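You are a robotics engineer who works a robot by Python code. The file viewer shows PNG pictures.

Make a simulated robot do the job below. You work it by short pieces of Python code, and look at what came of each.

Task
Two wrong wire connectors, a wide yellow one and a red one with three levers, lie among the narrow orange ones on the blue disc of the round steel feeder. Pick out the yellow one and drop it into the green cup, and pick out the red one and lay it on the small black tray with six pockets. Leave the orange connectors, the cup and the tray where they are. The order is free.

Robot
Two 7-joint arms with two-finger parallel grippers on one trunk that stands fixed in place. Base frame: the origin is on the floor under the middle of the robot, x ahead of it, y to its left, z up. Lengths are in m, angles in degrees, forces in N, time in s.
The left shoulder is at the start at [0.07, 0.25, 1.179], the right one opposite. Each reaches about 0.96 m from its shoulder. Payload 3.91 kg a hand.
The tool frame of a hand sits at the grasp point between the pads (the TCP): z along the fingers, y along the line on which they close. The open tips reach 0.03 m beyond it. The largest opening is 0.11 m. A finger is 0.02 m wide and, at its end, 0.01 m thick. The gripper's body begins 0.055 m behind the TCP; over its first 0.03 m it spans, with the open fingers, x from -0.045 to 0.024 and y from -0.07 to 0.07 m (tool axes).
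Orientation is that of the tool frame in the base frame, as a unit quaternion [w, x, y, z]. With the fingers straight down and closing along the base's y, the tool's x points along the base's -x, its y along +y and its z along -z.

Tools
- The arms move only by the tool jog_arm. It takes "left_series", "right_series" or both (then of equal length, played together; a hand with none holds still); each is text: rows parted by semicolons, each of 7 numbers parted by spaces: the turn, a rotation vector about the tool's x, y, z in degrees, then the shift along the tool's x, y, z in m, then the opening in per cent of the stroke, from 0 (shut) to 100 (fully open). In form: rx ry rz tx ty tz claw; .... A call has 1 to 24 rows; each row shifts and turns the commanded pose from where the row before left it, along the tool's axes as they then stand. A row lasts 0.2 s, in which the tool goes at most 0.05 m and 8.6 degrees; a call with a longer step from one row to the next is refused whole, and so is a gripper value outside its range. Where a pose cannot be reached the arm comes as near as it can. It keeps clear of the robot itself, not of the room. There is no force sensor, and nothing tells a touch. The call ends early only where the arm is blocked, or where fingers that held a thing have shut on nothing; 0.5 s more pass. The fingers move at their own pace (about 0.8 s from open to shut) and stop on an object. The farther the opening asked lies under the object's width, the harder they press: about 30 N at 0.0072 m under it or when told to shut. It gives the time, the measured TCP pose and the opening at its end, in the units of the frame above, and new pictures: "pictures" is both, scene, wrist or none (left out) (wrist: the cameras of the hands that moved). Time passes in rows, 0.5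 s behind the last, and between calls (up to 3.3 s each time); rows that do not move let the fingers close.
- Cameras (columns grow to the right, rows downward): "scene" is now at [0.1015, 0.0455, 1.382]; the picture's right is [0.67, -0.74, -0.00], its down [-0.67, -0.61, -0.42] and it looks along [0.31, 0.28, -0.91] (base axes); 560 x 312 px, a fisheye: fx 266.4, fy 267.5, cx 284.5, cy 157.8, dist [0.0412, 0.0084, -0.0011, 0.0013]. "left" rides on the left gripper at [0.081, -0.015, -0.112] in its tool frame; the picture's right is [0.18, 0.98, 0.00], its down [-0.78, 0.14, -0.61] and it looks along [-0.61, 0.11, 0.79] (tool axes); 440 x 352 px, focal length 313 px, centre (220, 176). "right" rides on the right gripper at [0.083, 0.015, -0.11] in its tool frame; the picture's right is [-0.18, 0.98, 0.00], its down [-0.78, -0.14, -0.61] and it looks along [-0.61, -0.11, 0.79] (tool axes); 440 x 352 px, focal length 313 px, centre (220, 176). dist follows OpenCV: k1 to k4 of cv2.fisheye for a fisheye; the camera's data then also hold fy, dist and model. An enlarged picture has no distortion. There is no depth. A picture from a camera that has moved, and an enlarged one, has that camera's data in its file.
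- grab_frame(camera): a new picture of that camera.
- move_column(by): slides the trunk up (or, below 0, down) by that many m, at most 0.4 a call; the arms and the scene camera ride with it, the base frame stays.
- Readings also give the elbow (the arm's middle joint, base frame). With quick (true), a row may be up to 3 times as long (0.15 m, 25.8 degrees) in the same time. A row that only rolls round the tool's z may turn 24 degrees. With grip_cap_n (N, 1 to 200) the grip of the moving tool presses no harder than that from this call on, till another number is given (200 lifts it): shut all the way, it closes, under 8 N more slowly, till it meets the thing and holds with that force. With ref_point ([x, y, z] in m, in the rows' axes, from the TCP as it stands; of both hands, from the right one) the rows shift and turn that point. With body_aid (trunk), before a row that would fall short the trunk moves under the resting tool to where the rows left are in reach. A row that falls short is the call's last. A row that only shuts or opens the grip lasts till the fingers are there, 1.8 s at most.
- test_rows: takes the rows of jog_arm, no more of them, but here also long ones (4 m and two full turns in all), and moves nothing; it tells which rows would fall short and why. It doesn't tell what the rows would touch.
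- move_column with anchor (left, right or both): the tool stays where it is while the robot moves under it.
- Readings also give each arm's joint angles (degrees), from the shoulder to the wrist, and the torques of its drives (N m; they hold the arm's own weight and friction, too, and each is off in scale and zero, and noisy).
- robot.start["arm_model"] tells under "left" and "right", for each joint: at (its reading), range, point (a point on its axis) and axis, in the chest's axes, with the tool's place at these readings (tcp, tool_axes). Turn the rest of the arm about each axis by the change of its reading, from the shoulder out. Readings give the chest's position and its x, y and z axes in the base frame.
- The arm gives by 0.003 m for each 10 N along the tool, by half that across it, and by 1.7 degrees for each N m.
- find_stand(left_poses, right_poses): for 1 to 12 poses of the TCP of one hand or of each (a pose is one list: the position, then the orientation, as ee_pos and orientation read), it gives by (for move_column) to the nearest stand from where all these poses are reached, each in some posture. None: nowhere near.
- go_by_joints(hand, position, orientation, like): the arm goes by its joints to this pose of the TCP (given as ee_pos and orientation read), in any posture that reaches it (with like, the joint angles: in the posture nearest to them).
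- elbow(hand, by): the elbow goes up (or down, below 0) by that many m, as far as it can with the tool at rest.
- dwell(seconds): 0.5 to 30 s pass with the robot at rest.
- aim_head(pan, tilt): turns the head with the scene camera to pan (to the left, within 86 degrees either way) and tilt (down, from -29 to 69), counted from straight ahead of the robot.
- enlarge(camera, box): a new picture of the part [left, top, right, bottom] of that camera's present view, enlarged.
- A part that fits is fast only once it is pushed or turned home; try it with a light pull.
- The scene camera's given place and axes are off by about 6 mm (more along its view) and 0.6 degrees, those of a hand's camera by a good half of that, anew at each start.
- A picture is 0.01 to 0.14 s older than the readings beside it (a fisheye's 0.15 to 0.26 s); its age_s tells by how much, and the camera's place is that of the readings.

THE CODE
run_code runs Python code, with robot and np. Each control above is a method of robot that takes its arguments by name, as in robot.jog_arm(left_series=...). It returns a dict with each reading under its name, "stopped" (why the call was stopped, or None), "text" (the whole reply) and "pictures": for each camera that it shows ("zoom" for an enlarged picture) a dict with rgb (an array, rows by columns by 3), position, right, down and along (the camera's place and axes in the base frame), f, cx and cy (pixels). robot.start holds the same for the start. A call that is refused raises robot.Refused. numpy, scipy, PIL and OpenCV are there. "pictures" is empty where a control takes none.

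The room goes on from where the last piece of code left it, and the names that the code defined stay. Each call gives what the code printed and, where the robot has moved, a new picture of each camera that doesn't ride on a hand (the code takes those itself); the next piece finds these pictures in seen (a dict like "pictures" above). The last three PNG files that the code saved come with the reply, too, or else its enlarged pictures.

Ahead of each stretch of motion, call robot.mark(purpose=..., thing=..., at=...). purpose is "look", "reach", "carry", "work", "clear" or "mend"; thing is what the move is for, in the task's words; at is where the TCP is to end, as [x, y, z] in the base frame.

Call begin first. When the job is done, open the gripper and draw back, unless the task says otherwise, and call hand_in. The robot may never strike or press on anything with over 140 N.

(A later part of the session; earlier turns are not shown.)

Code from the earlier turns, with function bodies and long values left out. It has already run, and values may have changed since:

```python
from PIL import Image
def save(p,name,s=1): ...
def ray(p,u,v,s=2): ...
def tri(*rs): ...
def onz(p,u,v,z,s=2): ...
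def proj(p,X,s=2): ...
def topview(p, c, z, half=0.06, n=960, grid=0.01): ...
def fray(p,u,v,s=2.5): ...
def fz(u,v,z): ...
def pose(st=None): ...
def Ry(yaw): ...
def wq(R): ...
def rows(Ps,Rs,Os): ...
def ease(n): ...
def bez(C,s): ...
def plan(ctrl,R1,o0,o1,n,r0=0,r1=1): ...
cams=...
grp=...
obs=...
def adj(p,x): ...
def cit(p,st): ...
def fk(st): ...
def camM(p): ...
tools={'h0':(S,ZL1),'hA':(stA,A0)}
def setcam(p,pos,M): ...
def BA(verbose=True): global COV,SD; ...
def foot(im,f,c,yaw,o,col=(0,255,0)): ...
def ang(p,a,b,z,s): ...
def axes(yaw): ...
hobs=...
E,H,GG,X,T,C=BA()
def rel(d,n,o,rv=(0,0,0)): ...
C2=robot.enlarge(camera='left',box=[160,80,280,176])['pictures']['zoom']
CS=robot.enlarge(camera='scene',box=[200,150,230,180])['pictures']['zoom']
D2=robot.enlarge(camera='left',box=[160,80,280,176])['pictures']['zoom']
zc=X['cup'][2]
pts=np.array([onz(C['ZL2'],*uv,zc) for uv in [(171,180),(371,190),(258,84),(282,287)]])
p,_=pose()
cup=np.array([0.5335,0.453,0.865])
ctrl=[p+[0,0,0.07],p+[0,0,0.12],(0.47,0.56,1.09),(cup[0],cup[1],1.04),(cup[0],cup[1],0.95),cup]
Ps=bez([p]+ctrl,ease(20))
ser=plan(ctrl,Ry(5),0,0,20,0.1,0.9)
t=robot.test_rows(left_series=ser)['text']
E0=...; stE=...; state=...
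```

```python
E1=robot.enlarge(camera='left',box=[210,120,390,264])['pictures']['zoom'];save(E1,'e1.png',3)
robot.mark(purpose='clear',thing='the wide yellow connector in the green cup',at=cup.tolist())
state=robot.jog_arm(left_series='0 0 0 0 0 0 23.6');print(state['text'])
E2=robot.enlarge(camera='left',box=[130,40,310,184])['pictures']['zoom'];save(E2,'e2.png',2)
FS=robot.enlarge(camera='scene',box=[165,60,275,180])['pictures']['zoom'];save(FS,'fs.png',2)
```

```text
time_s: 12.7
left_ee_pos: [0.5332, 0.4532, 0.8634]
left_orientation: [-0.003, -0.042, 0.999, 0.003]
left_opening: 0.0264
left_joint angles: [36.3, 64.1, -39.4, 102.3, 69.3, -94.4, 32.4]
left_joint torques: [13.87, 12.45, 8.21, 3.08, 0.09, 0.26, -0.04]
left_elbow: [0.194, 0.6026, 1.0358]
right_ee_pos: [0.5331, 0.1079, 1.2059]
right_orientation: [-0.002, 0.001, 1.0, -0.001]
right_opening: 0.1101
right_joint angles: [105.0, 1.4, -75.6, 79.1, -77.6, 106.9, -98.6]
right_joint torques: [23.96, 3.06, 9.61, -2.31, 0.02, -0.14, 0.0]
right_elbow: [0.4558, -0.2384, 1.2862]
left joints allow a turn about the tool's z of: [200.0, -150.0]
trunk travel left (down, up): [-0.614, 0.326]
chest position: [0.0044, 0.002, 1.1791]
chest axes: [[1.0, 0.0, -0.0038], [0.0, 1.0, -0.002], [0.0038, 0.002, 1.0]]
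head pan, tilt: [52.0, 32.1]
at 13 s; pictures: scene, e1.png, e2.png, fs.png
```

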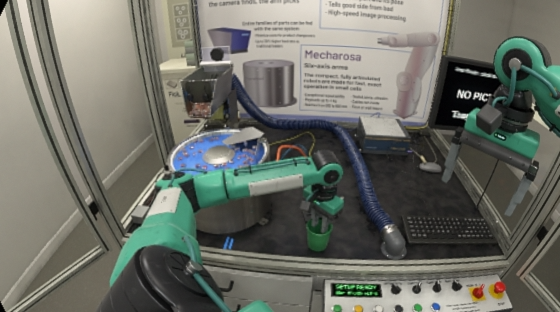

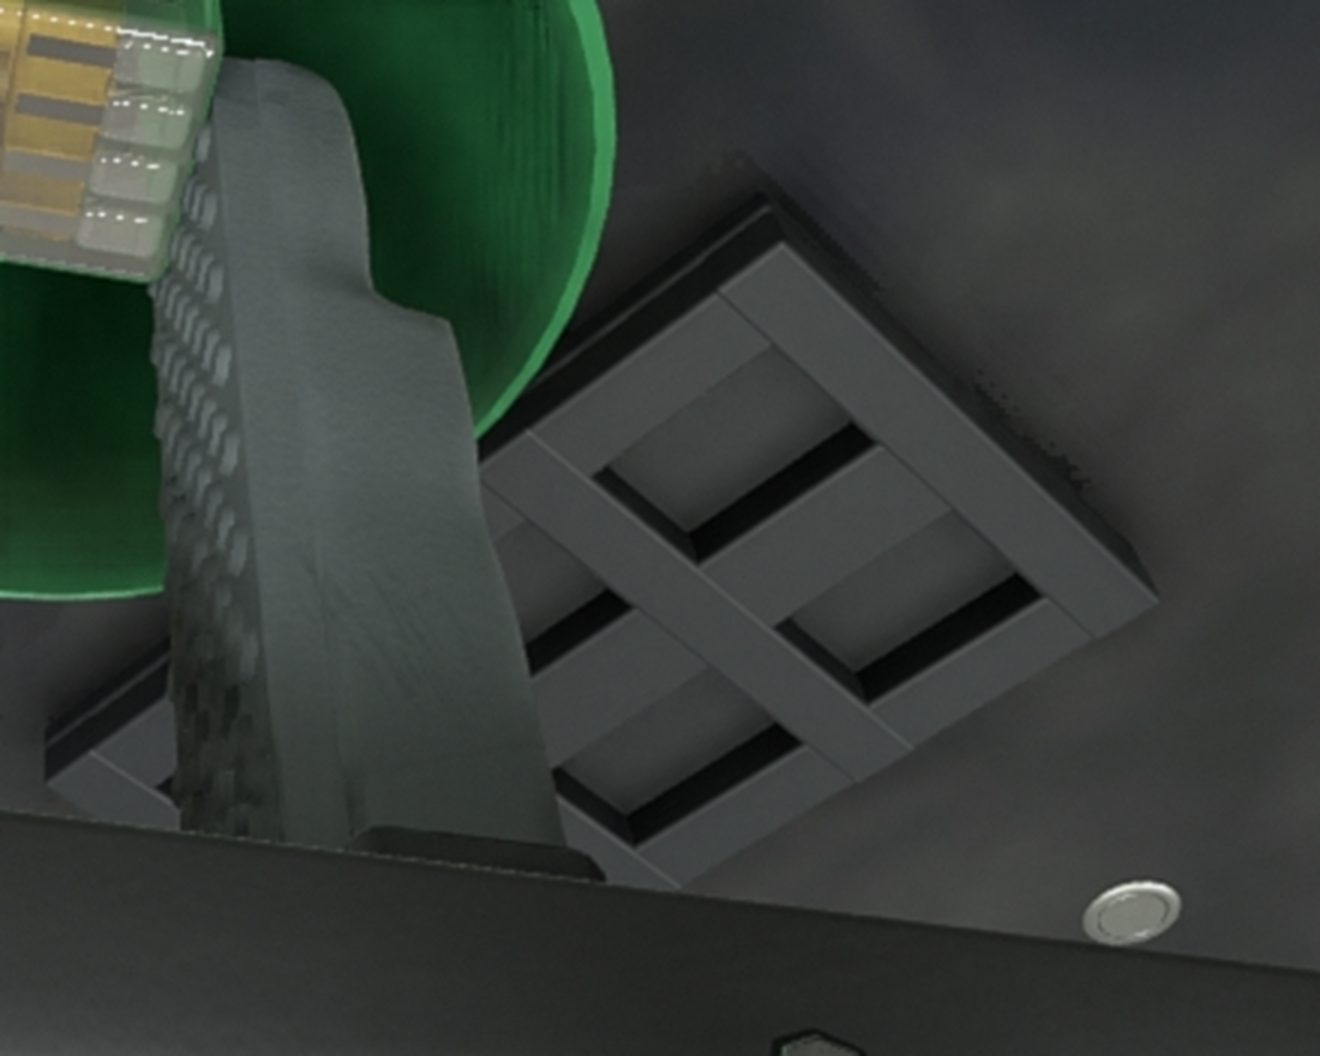

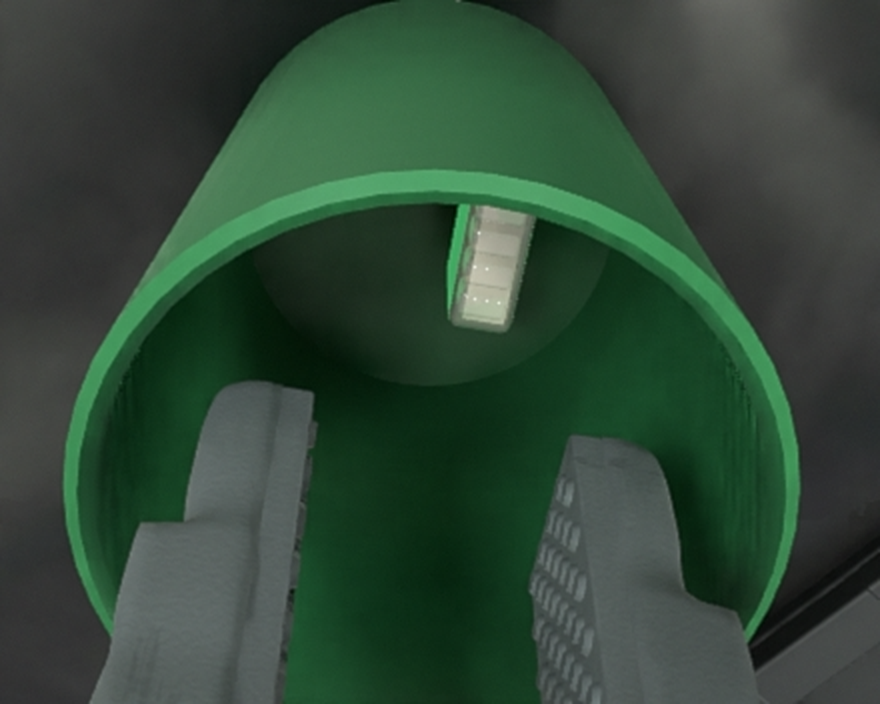

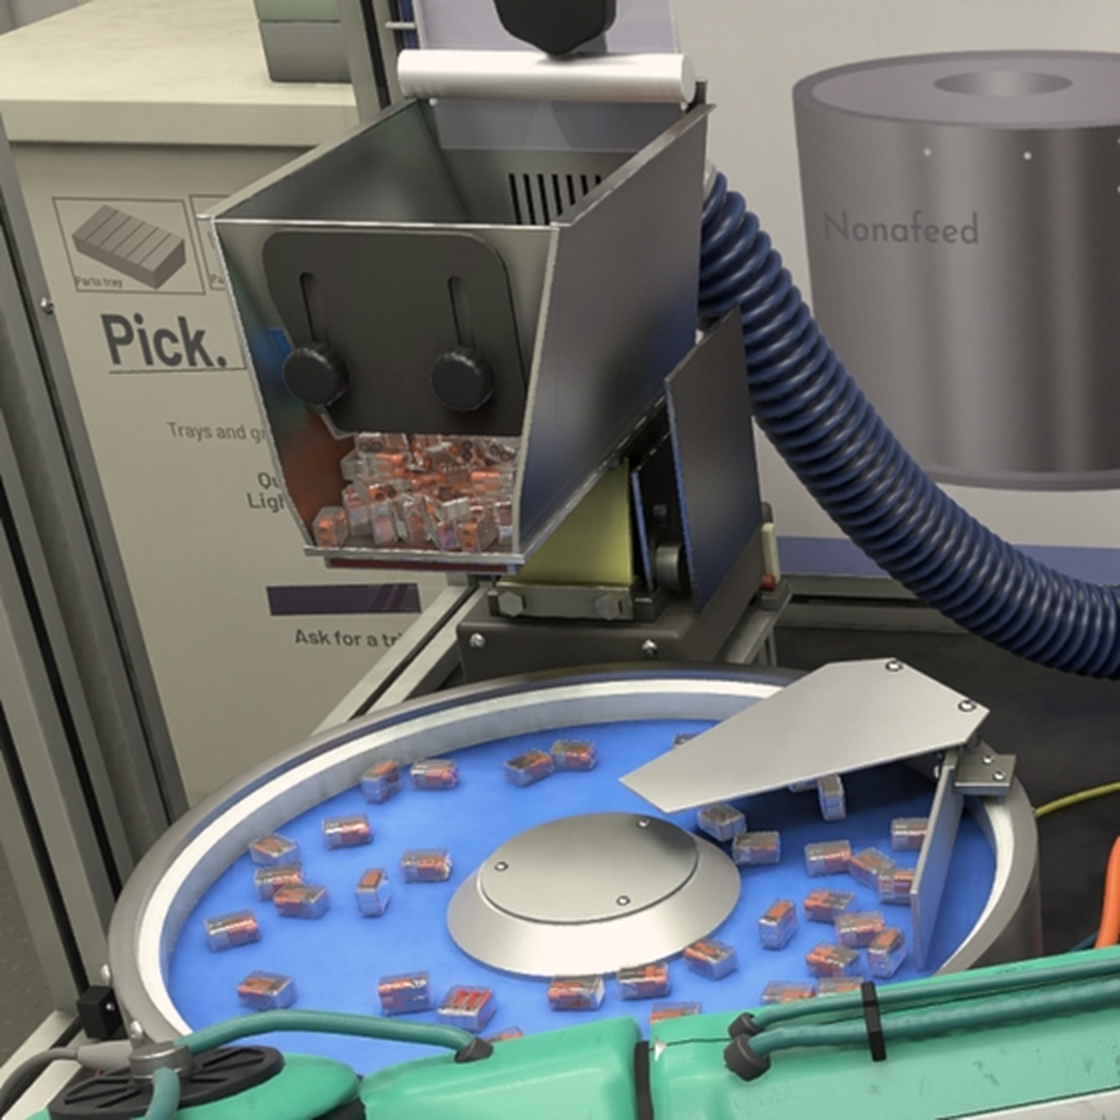

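```python
cams.update(E1=(E1,3,'h'));grp.update(E1='hE');tools['hE']=(stE,E0)
for n,uv in dict(NL=(783,242),FL=(1159,599),NR=(46,781),s1=(1132,913)).items():obs[n]['E1']=uv
obs['p1']=dict(E1=(877,443),Z2=(356,389));obs['p2']=dict(E1=(699,566),Z2=(453,376));obs['p3']=dict(E1=(1044,595),Z2=(322,296));obs['p4']=dict(E1=(866,706),Z2=(415,284));obs['p5']=dict(E1=(637,608),Z2=(487,371));obs['p6']=dict(E1=(633,847),Z2=(547,266))
E,H,GG,X,T,C=BA()
print(E,H,GG['hE'])
for n in ['NL','FL','NR','FR','s1','p1','p2','p3','p4','p5','p6','red','yel','cup']:print(n,X[n],SD[n])
F=adj(FS,E['s']);dd=np.array([0.693,0.721,0]);ll=np.array([-0.721,0.693,0])
hub=onz(F,594,903,0.963);print('hub',hub)
for z in (1.03,1.05,1.07,1.09):
    lip=onz(F,413,556,z);lat=lip@ll
    def onl(u,v):
        o,d=ray(F,u,v);return o+d*(lat-o@ll)/(d@ll)
    print(z,lip,'lip from hub',(lip-hub)@dd,(lip-hub)@ll,'from red',(lip-X['red'])@dd,'base',(onl(563,644)-hub)@dd,'top',onl(380,220),(onl(380,220)-X['red'])@dd)
zt=X['red'][2]+0.0045
print(ang(C['B1'],(895,680),(1010,694),zt,3),ang(C['B1'],(1063,582),(1017,687),zt,3),ang(C['B1'],(935,516),(1045,533),zt-.009,3))
im,f=topview(C['B1'],X['red'],zt,half=0.045);foot(im,f,X['red'],-46,0.026);Image.fromarray(im).save('t.png')
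im,f=topview(C['ZL2'],(0.62,0.54),X['p2'][2],half=0.1,grid=0.02);Image.fromarray(im).save('t2.png')
```

```text
cost 79.72583545222356 157
c1 B1 [ 3.0848 -0.6191]
c9 AS2 [ 3.0266 -2.4014]
AS2 tip -1 [-2.0815 -2.3002]
AS2 tip 1 [-0.2758 -2.2383]
BS tip -1 [-3.0692  3.627 ]
BS tip 1 [-3.0334  4.1602]
BS so -1 [-0.4272  2.0879]
BS si -1 [0.2545 2.6846]
{'h': array([ 0.0006, -0.0024, -0.0058, -0.0038,  0.0051, -0.0025]), 's': array([-0.0041, -0.0012,  0.0014,  0.0055,  0.0002,  0.011 ])} [ 0.0212  0.0462  0.0254 -0.0637  0.0083  0.0009  0.03  ] [-0.0001  0.0001 -0.0001 -0.0003 -0.0005  0.0006]
NL [0.5638 0.5455 0.7677] [0.0014 0.001  0.0017]
FL [0.6    0.6143 0.7692] [0.0015 0.0012 0.0015]
NR [0.6693 0.4891 0.7672] [0.0016 0.0007 0.0014]
FR [0.707  0.5597 0.7671] [0.002  0.0013 0.002 ]
s1 [0.6654 0.6549 0.7582] [0.0017 0.0013 0.0016]
p1 [0.5895 0.5714 0.7644] [0.0046 0.0045 0.0067]
p2 [0.6179 0.5627 0.7584] [0.0037 0.0029 0.0046]
p3 [0.5927 0.5886 0.7832] [0.0146 0.0159 0.0197]
p4 [0.6274 0.5885 0.768 ] [0.0064 0.0057 0.0076]
p5 [0.6237 0.5558 0.7622] [0.0032 0.0023 0.0038]
p6 [0.6596 0.5696 0.7691] [0.0029 0.002  0.003 ]
red [0.3326 0.7793 0.9656] [0.0007 0.0009 0.0008]
yel [0.3589 0.74   0.9663] [0.0007 0.0007 0.0007]
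cup [0.5314 0.453  0.842 ] [0.0013 0.0007 0.0013]
hub [0.4035 0.8196 0.963 ]
1.03 [0.4338 1.0393 1.03  ] lip from hub 0.17935942933050278 0.1304109379735826 from red 0.25762318458221023 base 0.3355121353098488 top [0.4562 1.0626 1.1709] 0.289938335011352
1.05 [0.4176 0.9912 1.05  ] lip from hub 0.13343640784663158 0.10872863401665074 from red 0.21170016309833903 base 0.28174376183868083 top [0.4389 1.0133 1.1838] 0.24239175069487376
1.07 [0.4014 0.943  1.07  ] lip from hub 0.08751338636276045 0.08704633005971894 from red 0.16577714161446788 base 0.22797538836751274 top [0.4216 0.964  1.1967] 0.19484516637839572
1.09 [0.3852 0.8949 1.09  ] lip from hub 0.04159036487888939 0.06536402610278723 from red 0.11985412013059683 base 0.17420701489634505 top [0.4042 0.9147 1.2096] 0.14729858206191793
(np.float64(137.97040914533335), np.float64(0.014113831750167644)) (np.float64(45.10963778980623), np.float64(0.014945824949350133)) (np.float64(136.5684036069169), np.float64(0.013401725635088525))
at 13 s; pictures: t.png, t2.png
```

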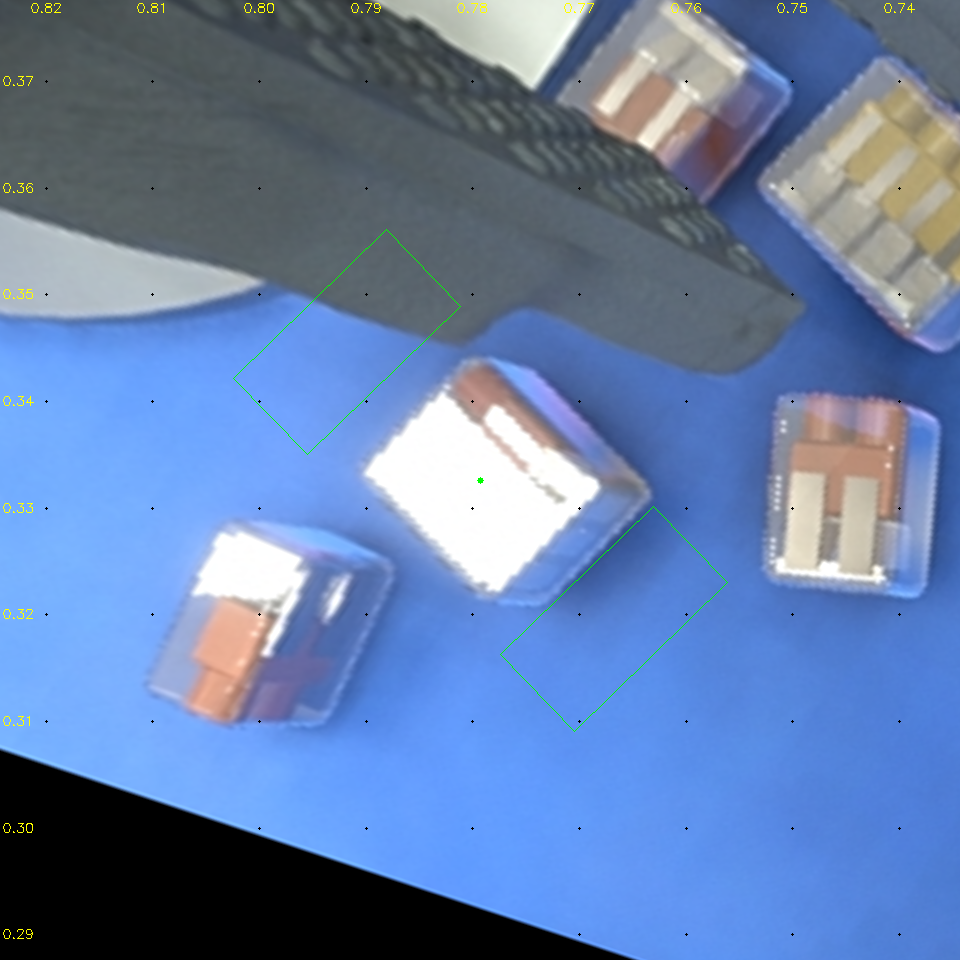

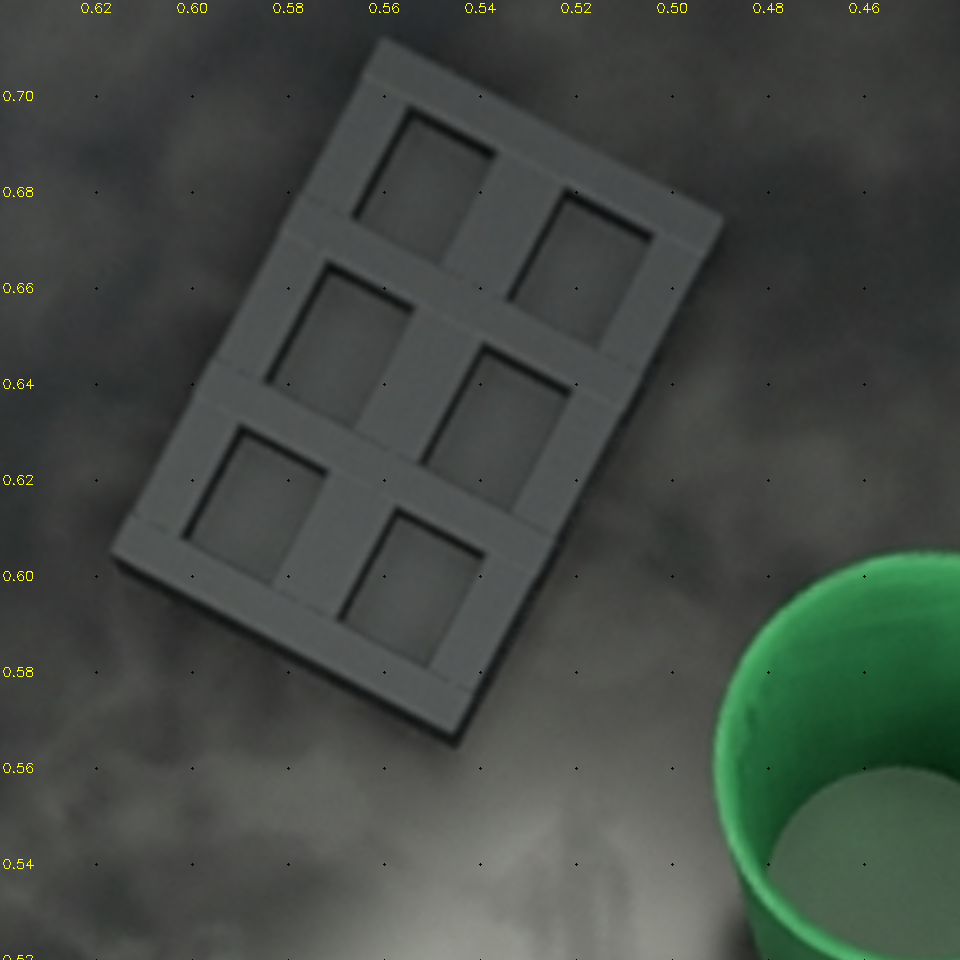

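```python
p,_=pose()
g=np.array([X['red'][0],X['red'][1],1.013])
ctrl=[p+[0,0,0.09],p+[0,0,0.18],(0.46,0.57,1.09),g+[0,0,0.10],g+[0,0,0.055],g]
Ps=bez([p]+ctrl,ease(20));print(np.c_[Ps,np.linalg.norm(Ps[:,:2]-[0.4035,0.8196],axis=1)])
ser=plan(ctrl,Ry(-44.5),0.026,0.0225,20,0.1,0.9)
t=robot.test_rows(left_series=ser)['text'];print(t)
if 'every row' in t:
    robot.mark(purpose='reach',thing='the red connector with three levers',at=[float(g[0]),float(g[1]),0.995])
    state=robot.jog_arm(left_series=ser,pictures='wrist');stG=state;print(state['text'])
    G0=state['pictures']['left']
    G2=robot.enlarge(camera='left',box=[160,80,280,176])['pictures']['zoom'];save(G2,'g2.png',3)
    G1=robot.enlarge(camera='left',box=[100,30,360,238])['pictures']['zoom'];save(G1,'g1.png',3)
    GS=robot.enlarge(camera='scene',box=[200,150,230,180])['pictures']['zoom'];save(GS,'gs.png',2)
```

```text
[[0.5332 0.4532 0.8667 0.3887]
 [0.5332 0.4532 0.8767 0.3886]
 [0.533  0.4536 0.893  0.3883]
 [0.532  0.4552 0.9152 0.3864]
 [0.5289 0.4601 0.9423 0.3808]
 [0.522  0.4712 0.9719 0.3679]
 [0.51   0.4905 1.0002 0.3459]
 [0.4937 0.5169 1.0244 0.3158]
 [0.4744 0.5481 1.0437 0.2806]
 [0.4535 0.5821 1.0584 0.2427]
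 [0.4319 0.6172 1.069  0.2044]
 [0.4105 0.652  1.0757 0.1677]
 [0.3899 0.6855 1.0786 0.1348]
 [0.3709 0.7165 1.0775 0.1081]
 [0.3543 0.7437 1.0717 0.0904]
 [0.3414 0.7649 1.0598 0.0828]
 [0.3344 0.7762 1.0422 0.0815]
 [0.3328 0.779  1.0263 0.0816]
 [0.3326 0.7793 1.0163 0.0816]
 [0.3326 0.7793 1.013  0.0816]]
every row is in reach
time_s: 17.0
left_ee_pos: [0.3311, 0.7794, 1.0121]
left_orientation: [0.003, 0.38, 0.925, 0.002]
left_opening: 0.0233
left_joint angles: [44.8, 110.4, -58.9, 87.4, 105.1, -78.1, -64.9]
left_joint torques: [2.0, 16.73, 8.51, -1.88, -0.02, 0.3, 0.01]
left_elbow: [-0.0119, 0.6352, 1.2716]
right_ee_pos: [0.533, 0.1078, 1.2059]
right_orientation: [-0.002, 0.001, 1.0, -0.001]
right_opening: 0.1101
right_joint angles: [105.0, 1.5, -75.6, 79.0, -77.6, 106.9, -98.7]
right_joint torques: [25.12, 3.22, 9.41, -2.26, 0.15, -0.15, -0.09]
right_elbow: [0.4554, -0.241, 1.2874]
left joints allow a turn about the tool's z of: [100.0, -270.0]
trunk travel left (down, up): [-0.614, 0.326]
chest position: [0.004, 0.0034, 1.178]
chest axes: [[1.0, 0.0, -0.0028], [0.0, 1.0, -0.0027], [0.0028, 0.0027, 1.0]]
head pan, tilt: [52.0, 32.1]
at 17 s; pictures: scene, g2.png, g1.png, gs.png
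```

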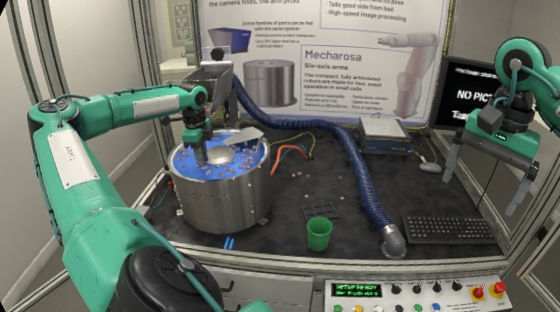

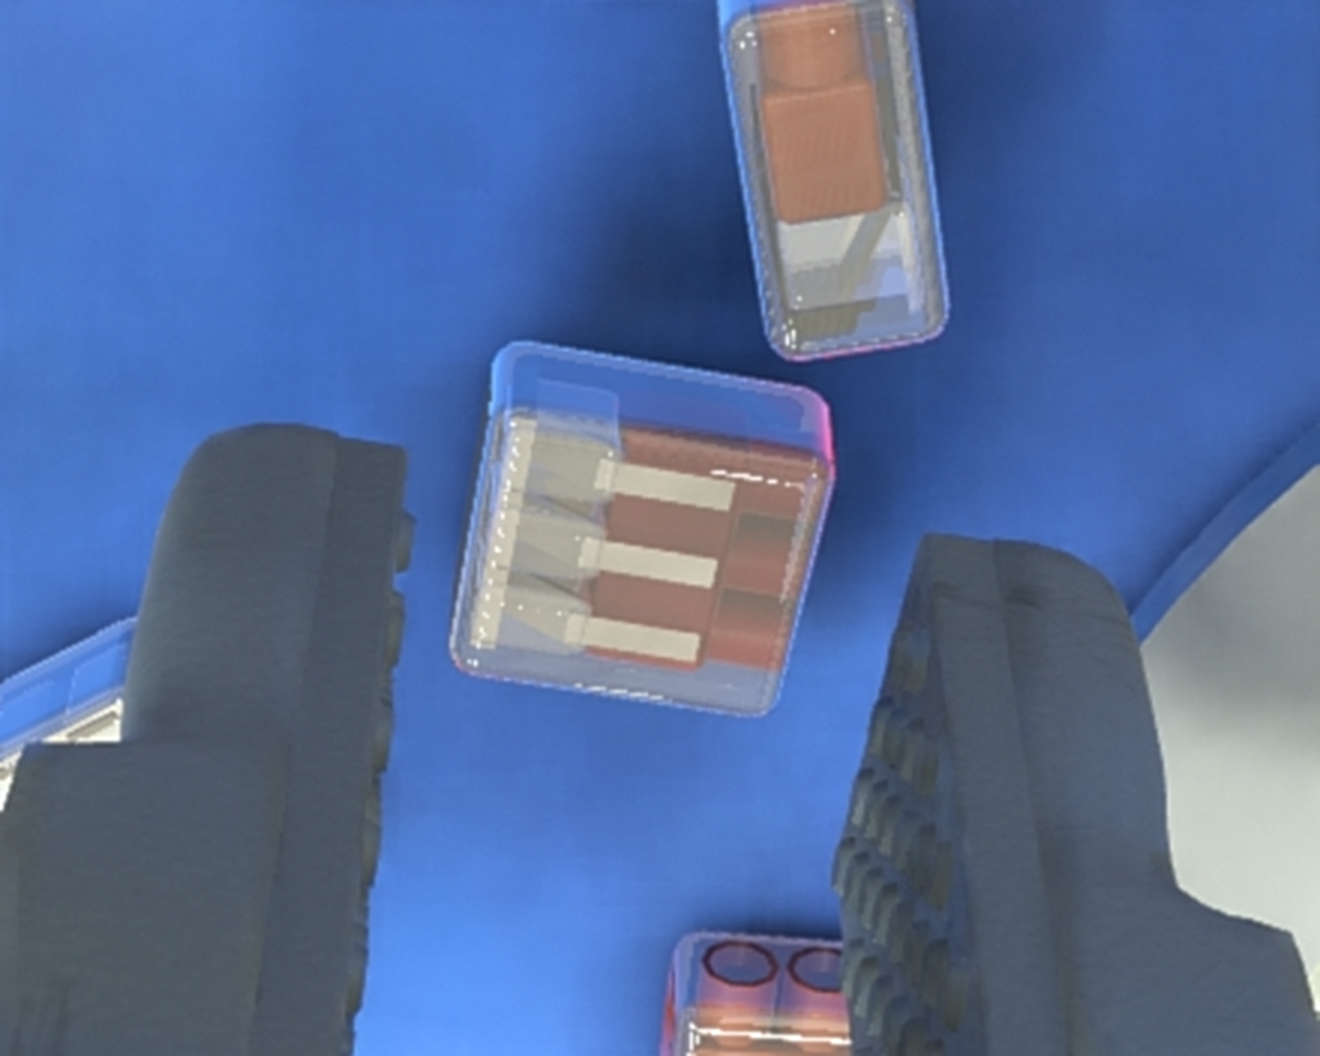

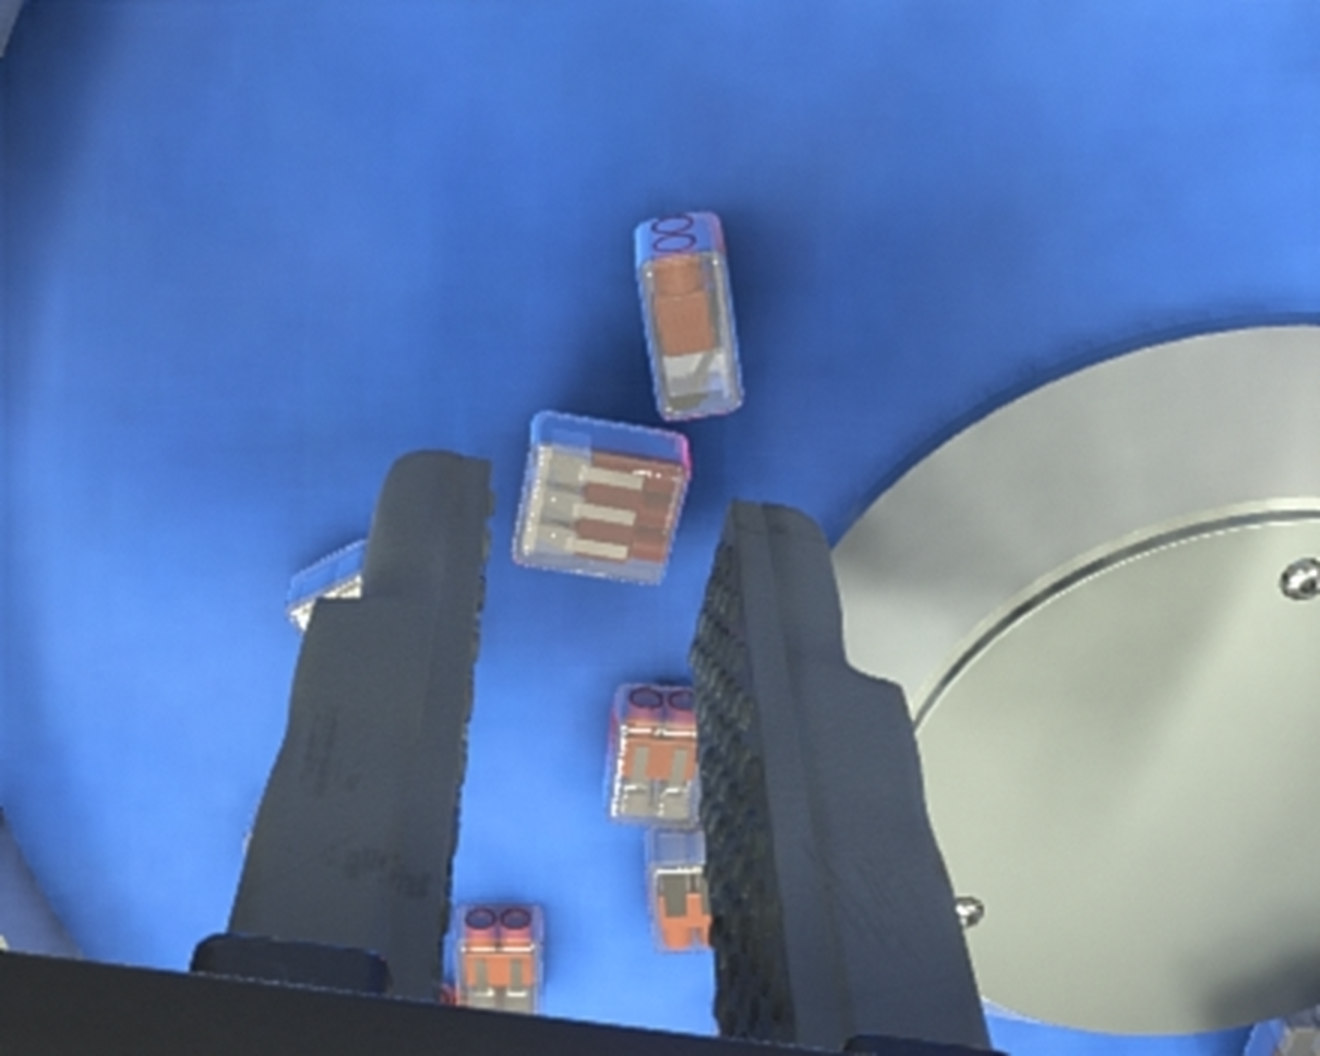

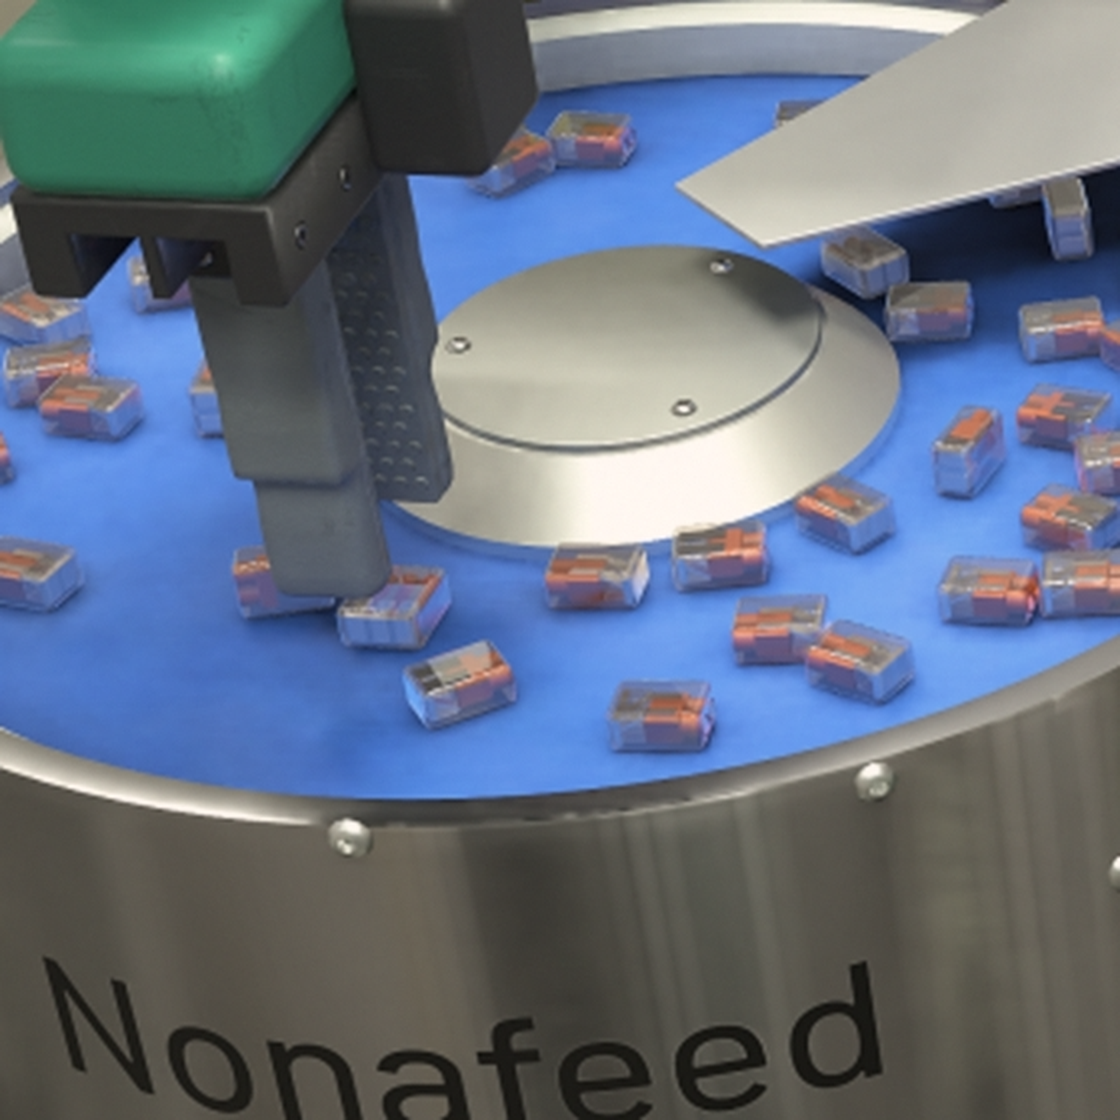

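```python
cams.update(G1=(G1,3,'h'),G2=(G2,3,'h'),GS=(GS,2,'s'));grp.update(G1='hG',G2='hG',GS='sG');tools['hG']=(stG,G0)
obs['red']['G2']=(642,528);obs['c13']['G1']=(689,316);obs['hub']['G1']=(967,911);obs['hub']['GS']=(684,408)
obs['hub2']=dict(G1=(1303,579),GS=(458,344),Z3=(441,259))
for n,uv in dict(red=(396,608),c12=(461,685),c10=(662,716),c11=(597,577),c4=(968,452),c1=(860,663)).items():obs[n]['GS']=uv
hobs+=[('G2','hG','tip',-1,(406,447)),('G2','hG','tip',1,(925,533)),('GS','hG','so',-1,(301,236)),('GS','hG','si',-1,(346,177))]
E,H,GG,X,T,C=BA()
print(E,H,GG['hG'])
P,Q=T['hG'];print(P)
for n in ['red','c13','c11','c12']:print(n,X[n],Q.inv().apply(X[n]-P))
print('yel at B',T['hB'][1].inv().apply(X['yel']-T['hB'][0]))
zt=X['red'][2]+0.0042
for uv in [(447,670),(773,722),(490,400),(838,458)]:print(Q.inv().apply(onz(C['G2'],*uv,zt,3)-P))
print(ang(C['G2'],(480,678),(745,717),zt,3),ang(C['G2'],(525,341),(800,385),zt-.008,3),ang(C['G2'],(525,420),(483,645),zt,3))
print('hub edge',[Q.inv().apply(onz(C['G2'],*uv,0.963,3)-P) for uv in[(1140,645),(1220,550)]])
for n in ['NL','FL','NR','FR','s1']:print(n,X[n],SD[n])
```

```text
cost 4764.752213209246 194
c1 AS2 [-3.4944 -2.8468]
c1 B1 [ 3.1264 -0.2939]
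c1 GS [11.5343 -0.7659]
c4 A3 [-4.3384  5.792 ]
c4 AS2 [-11.4193   0.6962]
c4 ZL1 [ 0.931 -4.661]
c4 GS [10.0685  8.1936]
c5 A3 [-2.1819  3.028 ]
c5 AS [-2.032   4.8375]
c7 AS [-3.4374  4.3688]
c8 A3 [-2.9933  3.846 ]
c8 AS [-5.184   7.1007]
c10 A1 [ 3.2661 -1.0202]
c10 Z3 [ 4.2276 -0.9914]
c10 B1 [ 4.4462 -1.6795]
c10 GS [10.8301 -4.9606]
yel AS2 [-3.3199  1.9988]
c11 AS2 [-5.1928  2.9926]
c11 GS [12.1108 -4.6476]
c12 A1 [4.8834 1.1779]
c12 AS2 [-2.858  5.501]
c12 Z3 [3.2415 1.9326]
c12 GS [11.1031 -8.1036]
red A1 [-10.6564  -1.9996]
red AS2 [  2.0885 -13.225 ]
red Z3 [  9.9396 -16.2871]
red B1 [-13.7529  -1.5284]
red G2 [ -8.8425 -20.9638]
red GS [ 20.7937 -28.6724]
c13 AS2 [  7.6151 -15.3408]
c13 B1 [-7.1474  0.1888]
c13 G1 [ -5.9618 -11.723 ]
c15 A0 [3.8652 3.2989]
c15 Z1 [3.9494 3.5295]
hub A3 [ 3.8737 -7.7165]
hub Z3 [-8.0342  2.3682]
hub B1 [ 3.2006 -3.1222]
hub G1 [ 8.8887 11.6557]
hub GS [6.7958 0.4248]
ss1 Z1 [ 4.7829 -0.0983]
FL ZL2 [-2.2327  3.0346]
FR Z2 [-3.393   1.5763]
FR ZL2 [-4.2007  5.4813]
NL Z2 [ 5.0137 -5.2713]
NL ZL2 [1.5747 5.8004]
NL E1 [ 0.6001 -4.4979]
s1 Z2 [-5.957   7.7996]
s1 ZL2 [-1.9838  3.9868]
s1 E1 [-0.4204  3.6825]
s2 Z2 [-3.6942  2.0169]
s2 ZL2 [-4.6424  6.5538]
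cup ZL2 [ 2.8757 -3.2951]
hub2 GS [10.1986 -4.7418]
hub2 Z3 [-8.1194  2.8038]
A0 so -1 [11.635  13.3061]
A0 si -1 [ 5.1117 12.5374]
A0 si 1 [-19.0236   8.6185]
A0 so 1 [-23.6234   7.6655]
AS2 so -1 [  9.1882 -12.2721]
AS2 si -1 [ 4.8307 -9.3109]
AS2 si 1 [ 2.8181 -0.6946]
AS2 so 1 [-1.6151  2.2517]
A2 tip -1 [4.681  3.1882]
A2 tip 1 [ 2.7763 -0.2987]
AS2 tip -1 [-6.1766 -0.335 ]
AS2 tip 1 [-4.6233  4.6182]
L tip -1 [2.612  1.4152]
L tip 1 [-2.017  -1.1602]
B2 tip -1 [2.1649 2.4813]
B2 tip 1 [4.3729 0.9046]
BS tip -1 [-5.4736  9.4342]
BS tip 1 [-5.9965 13.4728]
BS so -1 [12.2888 -8.1111]
BS si -1 [ 9.11   -4.0608]
BS si 1 [8.2915 2.7147]
BS so 1 [5.1457 5.7813]
G2 tip -1 [2.1982 2.6188]
G2 tip 1 [4.5354 0.6375]
GS so -1 [-44.9832  18.8443]
GS si -1 [-45.4862  24.0364]
{'h': array([-0.002 ,  0.0093, -0.0029,  0.0328,  0.0108,  0.0045]), 's': array([-0.0185,  0.0054, -0.0076,  0.0178,  0.0186,  0.015 ])} [ 0.0041  0.0482  0.0261 -0.0617  0.0014  0.0011  0.0298] [ 0.0062 -0.0009 -0.0038  0.0393  0.0518 -0.0318]
[0.3373 0.7785 1.0083]
red [0.3354 0.7769 0.9753] [-0.0013 -0.0013  0.033 ]
c13 [0.3221 0.7955 0.9795] [0.0212 0.0031 0.0297]
c11 [0.3711 0.7671 0.9681] [-0.0345  0.0159  0.0381]
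c12 [0.3338 0.7509 0.9666] [-0.0183 -0.0212  0.0415]
yel at B [-0.0021 -0.0008  0.0394]
[-0.0095 -0.0092  0.0287]
[-0.0093  0.0071  0.0282]
[ 0.0048 -0.0093  0.0294]
[0.005  0.0074 0.0288]
(np.float64(48.57561286307819), np.float64(0.01325621660128885)) (np.float64(48.26937515837827), np.float64(0.013692700418390331)) (np.float64(-43.52346200184708), np.float64(0.011989947270133305))
hub edge [array([-0.0102,  0.0282,  0.0439]), array([-0.0039,  0.0309,  0.0441])]
NL [0.5679 0.5476 0.7651] [0.001  0.0008 0.0016]
FL [0.6029 0.6148 0.769 ] [0.0011 0.0011 0.0015]
NR [0.6733 0.4893 0.763 ] [0.0013 0.0007 0.0014]
FR [0.7115 0.5595 0.7645] [0.0017 0.0012 0.0019]
s1 [0.6698 0.6565 0.7548] [0.0014 0.0013 0.0016]
at 17 s; pictures: none, as the robot has not moved
```

```python
hobs=[h for h in hobs if h[0]!='GS']
E,H,GG,X,T,C=BA()
print(E,H,GG['hG'])
P,Q=T['hG'];print(P)
for n in ['red','c13','c11','c12']:print(n,X[n],Q.inv().apply(X[n]-P))
print('yel at B',T['hB'][1].inv().apply(X['yel']-T['hB'][0]))
zt=X['red'][2]+0.0042
for uv in [(447,670),(773,722),(490,400),(838,458)]:print(Q.inv().apply(onz(C['G2'],*uv,zt,3)-P))
print(ang(C['G2'],(480,678),(745,717),zt,3),ang(C['G2'],(525,341),(800,385),zt-.008,3),ang(C['G2'],(525,420),(483,645),zt,3))
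print('hub edge',[Q.inv().apply(onz(C['G2'],*uv,0.963,3)-P) for uv in[(1140,645),(1220,550)]])
for n in ['NL','FL','NR','FR','s1']:print(n,X[n],SD[n])
print('back screws',proj(C['GS'],P+Q.apply([-H[0],-H[1],H[3]])),proj(C['GS'],P+Q.apply([-H[0],-H[2],H[3]])))
```

```text
cost 91.69702160614398 190
c1 B1 [ 3.3134 -0.8261]
AS2 tip -1 [-2.2042 -2.1299]
BS tip -1 [-3.1778  3.9196]
BS tip 1 [-2.9973  4.6014]
BS si -1 [0.2196 2.6859]
{'h': array([ 0.0008, -0.0029, -0.0057, -0.0028,  0.0047, -0.0022]), 's': array([-0.0058, -0.0018,  0.0034,  0.0045,  0.002 ,  0.0118])} [ 0.0218  0.046   0.0252 -0.0634  0.009   0.0008  0.03  ] [-0.0008 -0.0003  0.0003 -0.0002  0.0016  0.0005]
[0.3303 0.7791 1.0124]
red [0.3327 0.7781 0.966 ] [-0.0023  0.0008  0.0464]
c13 [0.3189 0.7988 0.9685] [0.0221 0.0057 0.0439]
c11 [0.3689 0.7631 0.9656] [-0.0386  0.0156  0.0469]
c12 [0.3316 0.7456 0.9655] [-0.0244 -0.0231  0.0468]
yel at B [ 0.0038 -0.0004  0.0419]
[-0.0103 -0.0082  0.0422]
[-0.0104  0.0095  0.0423]
[ 0.0058 -0.0084  0.0421]
[0.0058 0.0095 0.0422]
(np.float64(45.68009413740906), np.float64(0.01436104107092829)) (np.float64(45.61013440970784), np.float64(0.014656726018883516)) (np.float64(-45.04387155862505), np.float64(0.013460374521592352))
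hub edge [array([-0.0063,  0.0296,  0.0496]), array([0.0003, 0.0322, 0.0496])]
NL [0.5629 0.5449 0.7683] [0.0011 0.0009 0.0016]
FL [0.5991 0.6135 0.7696] [0.0011 0.0011 0.0015]
NR [0.6681 0.4887 0.7675] [0.0013 0.0007 0.0014]
FR [0.7057 0.5589 0.7675] [0.0017 0.0012 0.0019]
s1 [0.6644 0.654  0.7584] [0.0014 0.0012 0.0016]
back screws [292.3379 243.7783] [337.5041 186.0355]
at 17 s; pictures: none, as the robot has not moved
```

```python
robot.mark(purpose='reach',thing='the red connector with three levers',at=[0.333,0.778,0.9945])
o=0.0225/0.11*100
state=robot.jog_arm(left_series=f'0 0 0 -0.0014 0.0004 0.005 {o}; 0 0 0 -0.001 0.0002 0.0085 {o}; 0 0 0 0 0 0.004 {o}');stH=state
print(state['text'])
H2=robot.enlarge(camera='left',box=[160,80,280,176])['pictures']['zoom'];save(H2,'h2.png',3)
HS=robot.enlarge(camera='scene',box=[200,150,230,180])['pictures']['zoom'];save(HS,'hs.png',2)
```

```text
time_s: 18.1
left_ee_pos: [0.3322, 0.7764, 0.9942]
left_orientation: [0.002, 0.38, 0.925, 0.002]
left_opening: 0.0233
left_joint angles: [44.4, 109.6, -60.6, 87.7, 104.8, -75.9, -64.4]
left_joint torques: [1.48, 17.03, 8.05, -1.89, 0.05, 0.2, -0.06]
left_elbow: [-0.0033, 0.6337, 1.2719]
right_ee_pos: [0.533, 0.1079, 1.2059]
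right_orientation: [-0.002, 0.001, 1.0, -0.001]
right_opening: 0.1101
right_joint angles: [105.0, 1.5, -75.6, 79.0, -77.6, 106.9, -98.7]
right_joint torques: [24.41, 3.28, 9.85, -2.76, -0.04, -0.18, -0.05]
right_elbow: [0.4554, -0.241, 1.2874]
left joints allow a turn about the tool's z of: [100.0, -240.0]
trunk travel left (down, up): [-0.614, 0.326]
chest position: [0.0041, 0.0034, 1.178]
chest axes: [[1.0, 0.0, -0.0028], [0.0, 1.0, -0.0026], [0.0028, 0.0026, 1.0]]
head pan, tilt: [52.0, 32.1]
at 18 s; pictures: scene, h2.png, hs.png
```

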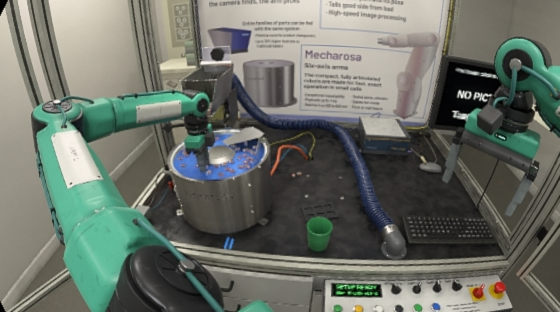

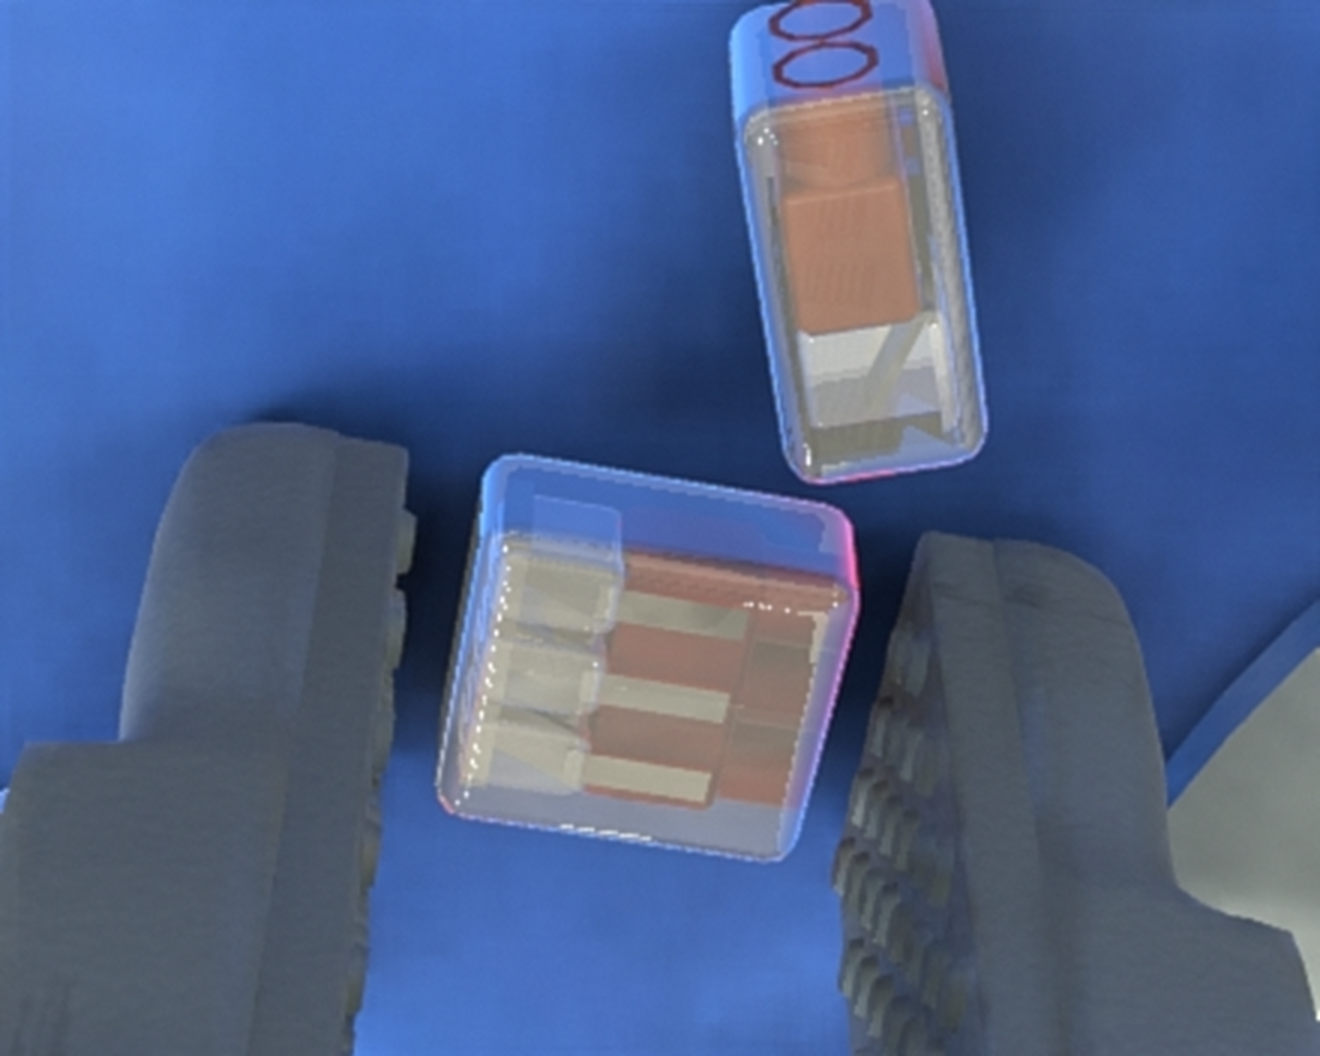

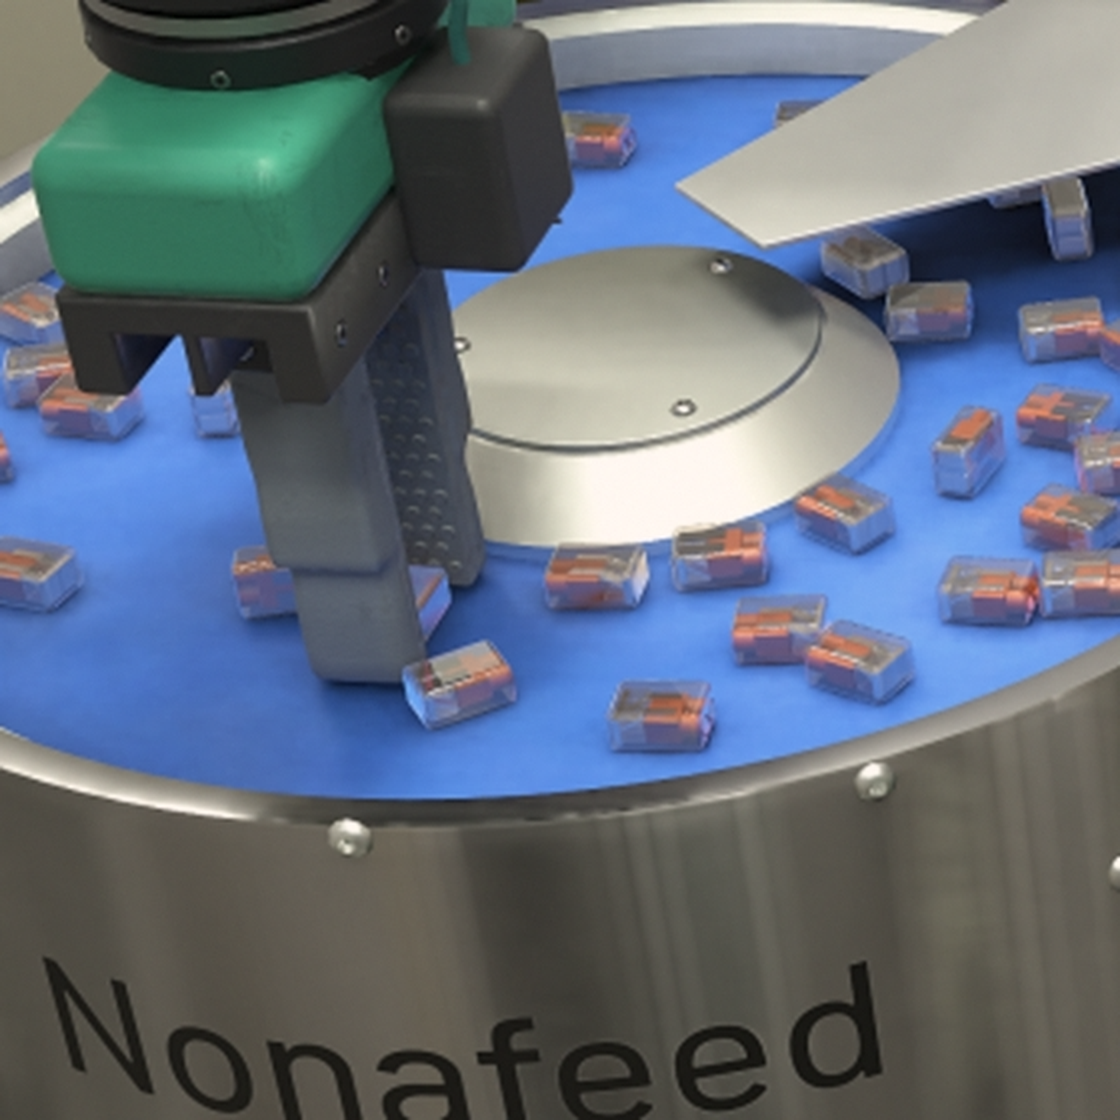

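```python
state=robot.jog_arm(left_series='0 0 0 0 0 0 0',grip_cap_n=15)
print(state['text'])
I2=robot.enlarge(camera='left',box=[160,80,280,176])['pictures']['zoom'];save(I2,'i2.png',3)
ztr=0.768
im,f=topview(C['ZL2'],(0.63,0.55),ztr,half=0.08,grid=0.01);Image.fromarray(im).save('t2.png')
im,f=topview(C['E1'],(0.63,0.55),ztr,half=0.08,grid=0.01);Image.fromarray(im).save('t.png')
d=X['NR']-X['NL']+X['FR']-X['FL'];print(np.degrees(np.arctan2(d[1],d[0])))
```

```text
time_s: 18.6
left_ee_pos: [0.3325, 0.7761, 0.9943]
left_orientation: [0.003, 0.379, 0.926, 0.0]
left_opening: 0.0173
left_joint angles: [44.4, 109.5, -60.5, 87.6, 104.8, -76.1, -64.4]
left_joint torques: [1.93, 17.53, 7.87, -1.7, 0.06, 0.32, 0.0]
left_elbow: [-0.0033, 0.6337, 1.2719]
right_ee_pos: [0.5331, 0.1078, 1.2059]
right_orientation: [-0.002, 0.001, 1.0, -0.001]
right_opening: 0.1101
right_joint angles: [105.0, 1.5, -75.6, 79.0, -77.6, 106.9, -98.7]
right_joint torques: [24.61, 2.22, 9.76, -2.11, 0.11, -0.02, -0.15]
right_elbow: [0.4554, -0.241, 1.2874]
left joints allow a turn about the tool's z of: [100.0, -240.0]
trunk travel left (down, up): [-0.614, 0.326]
chest position: [0.0041, 0.0034, 1.178]
chest axes: [[1.0, 0.0, -0.0029], [0.0, 1.0, -0.0027], [0.0029, 0.0027, 1.0]]
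head pan, tilt: [52.0, 32.1]
-27.59968877526002
at 19 s; pictures: scene, i2.png, t2.png, t.png
```

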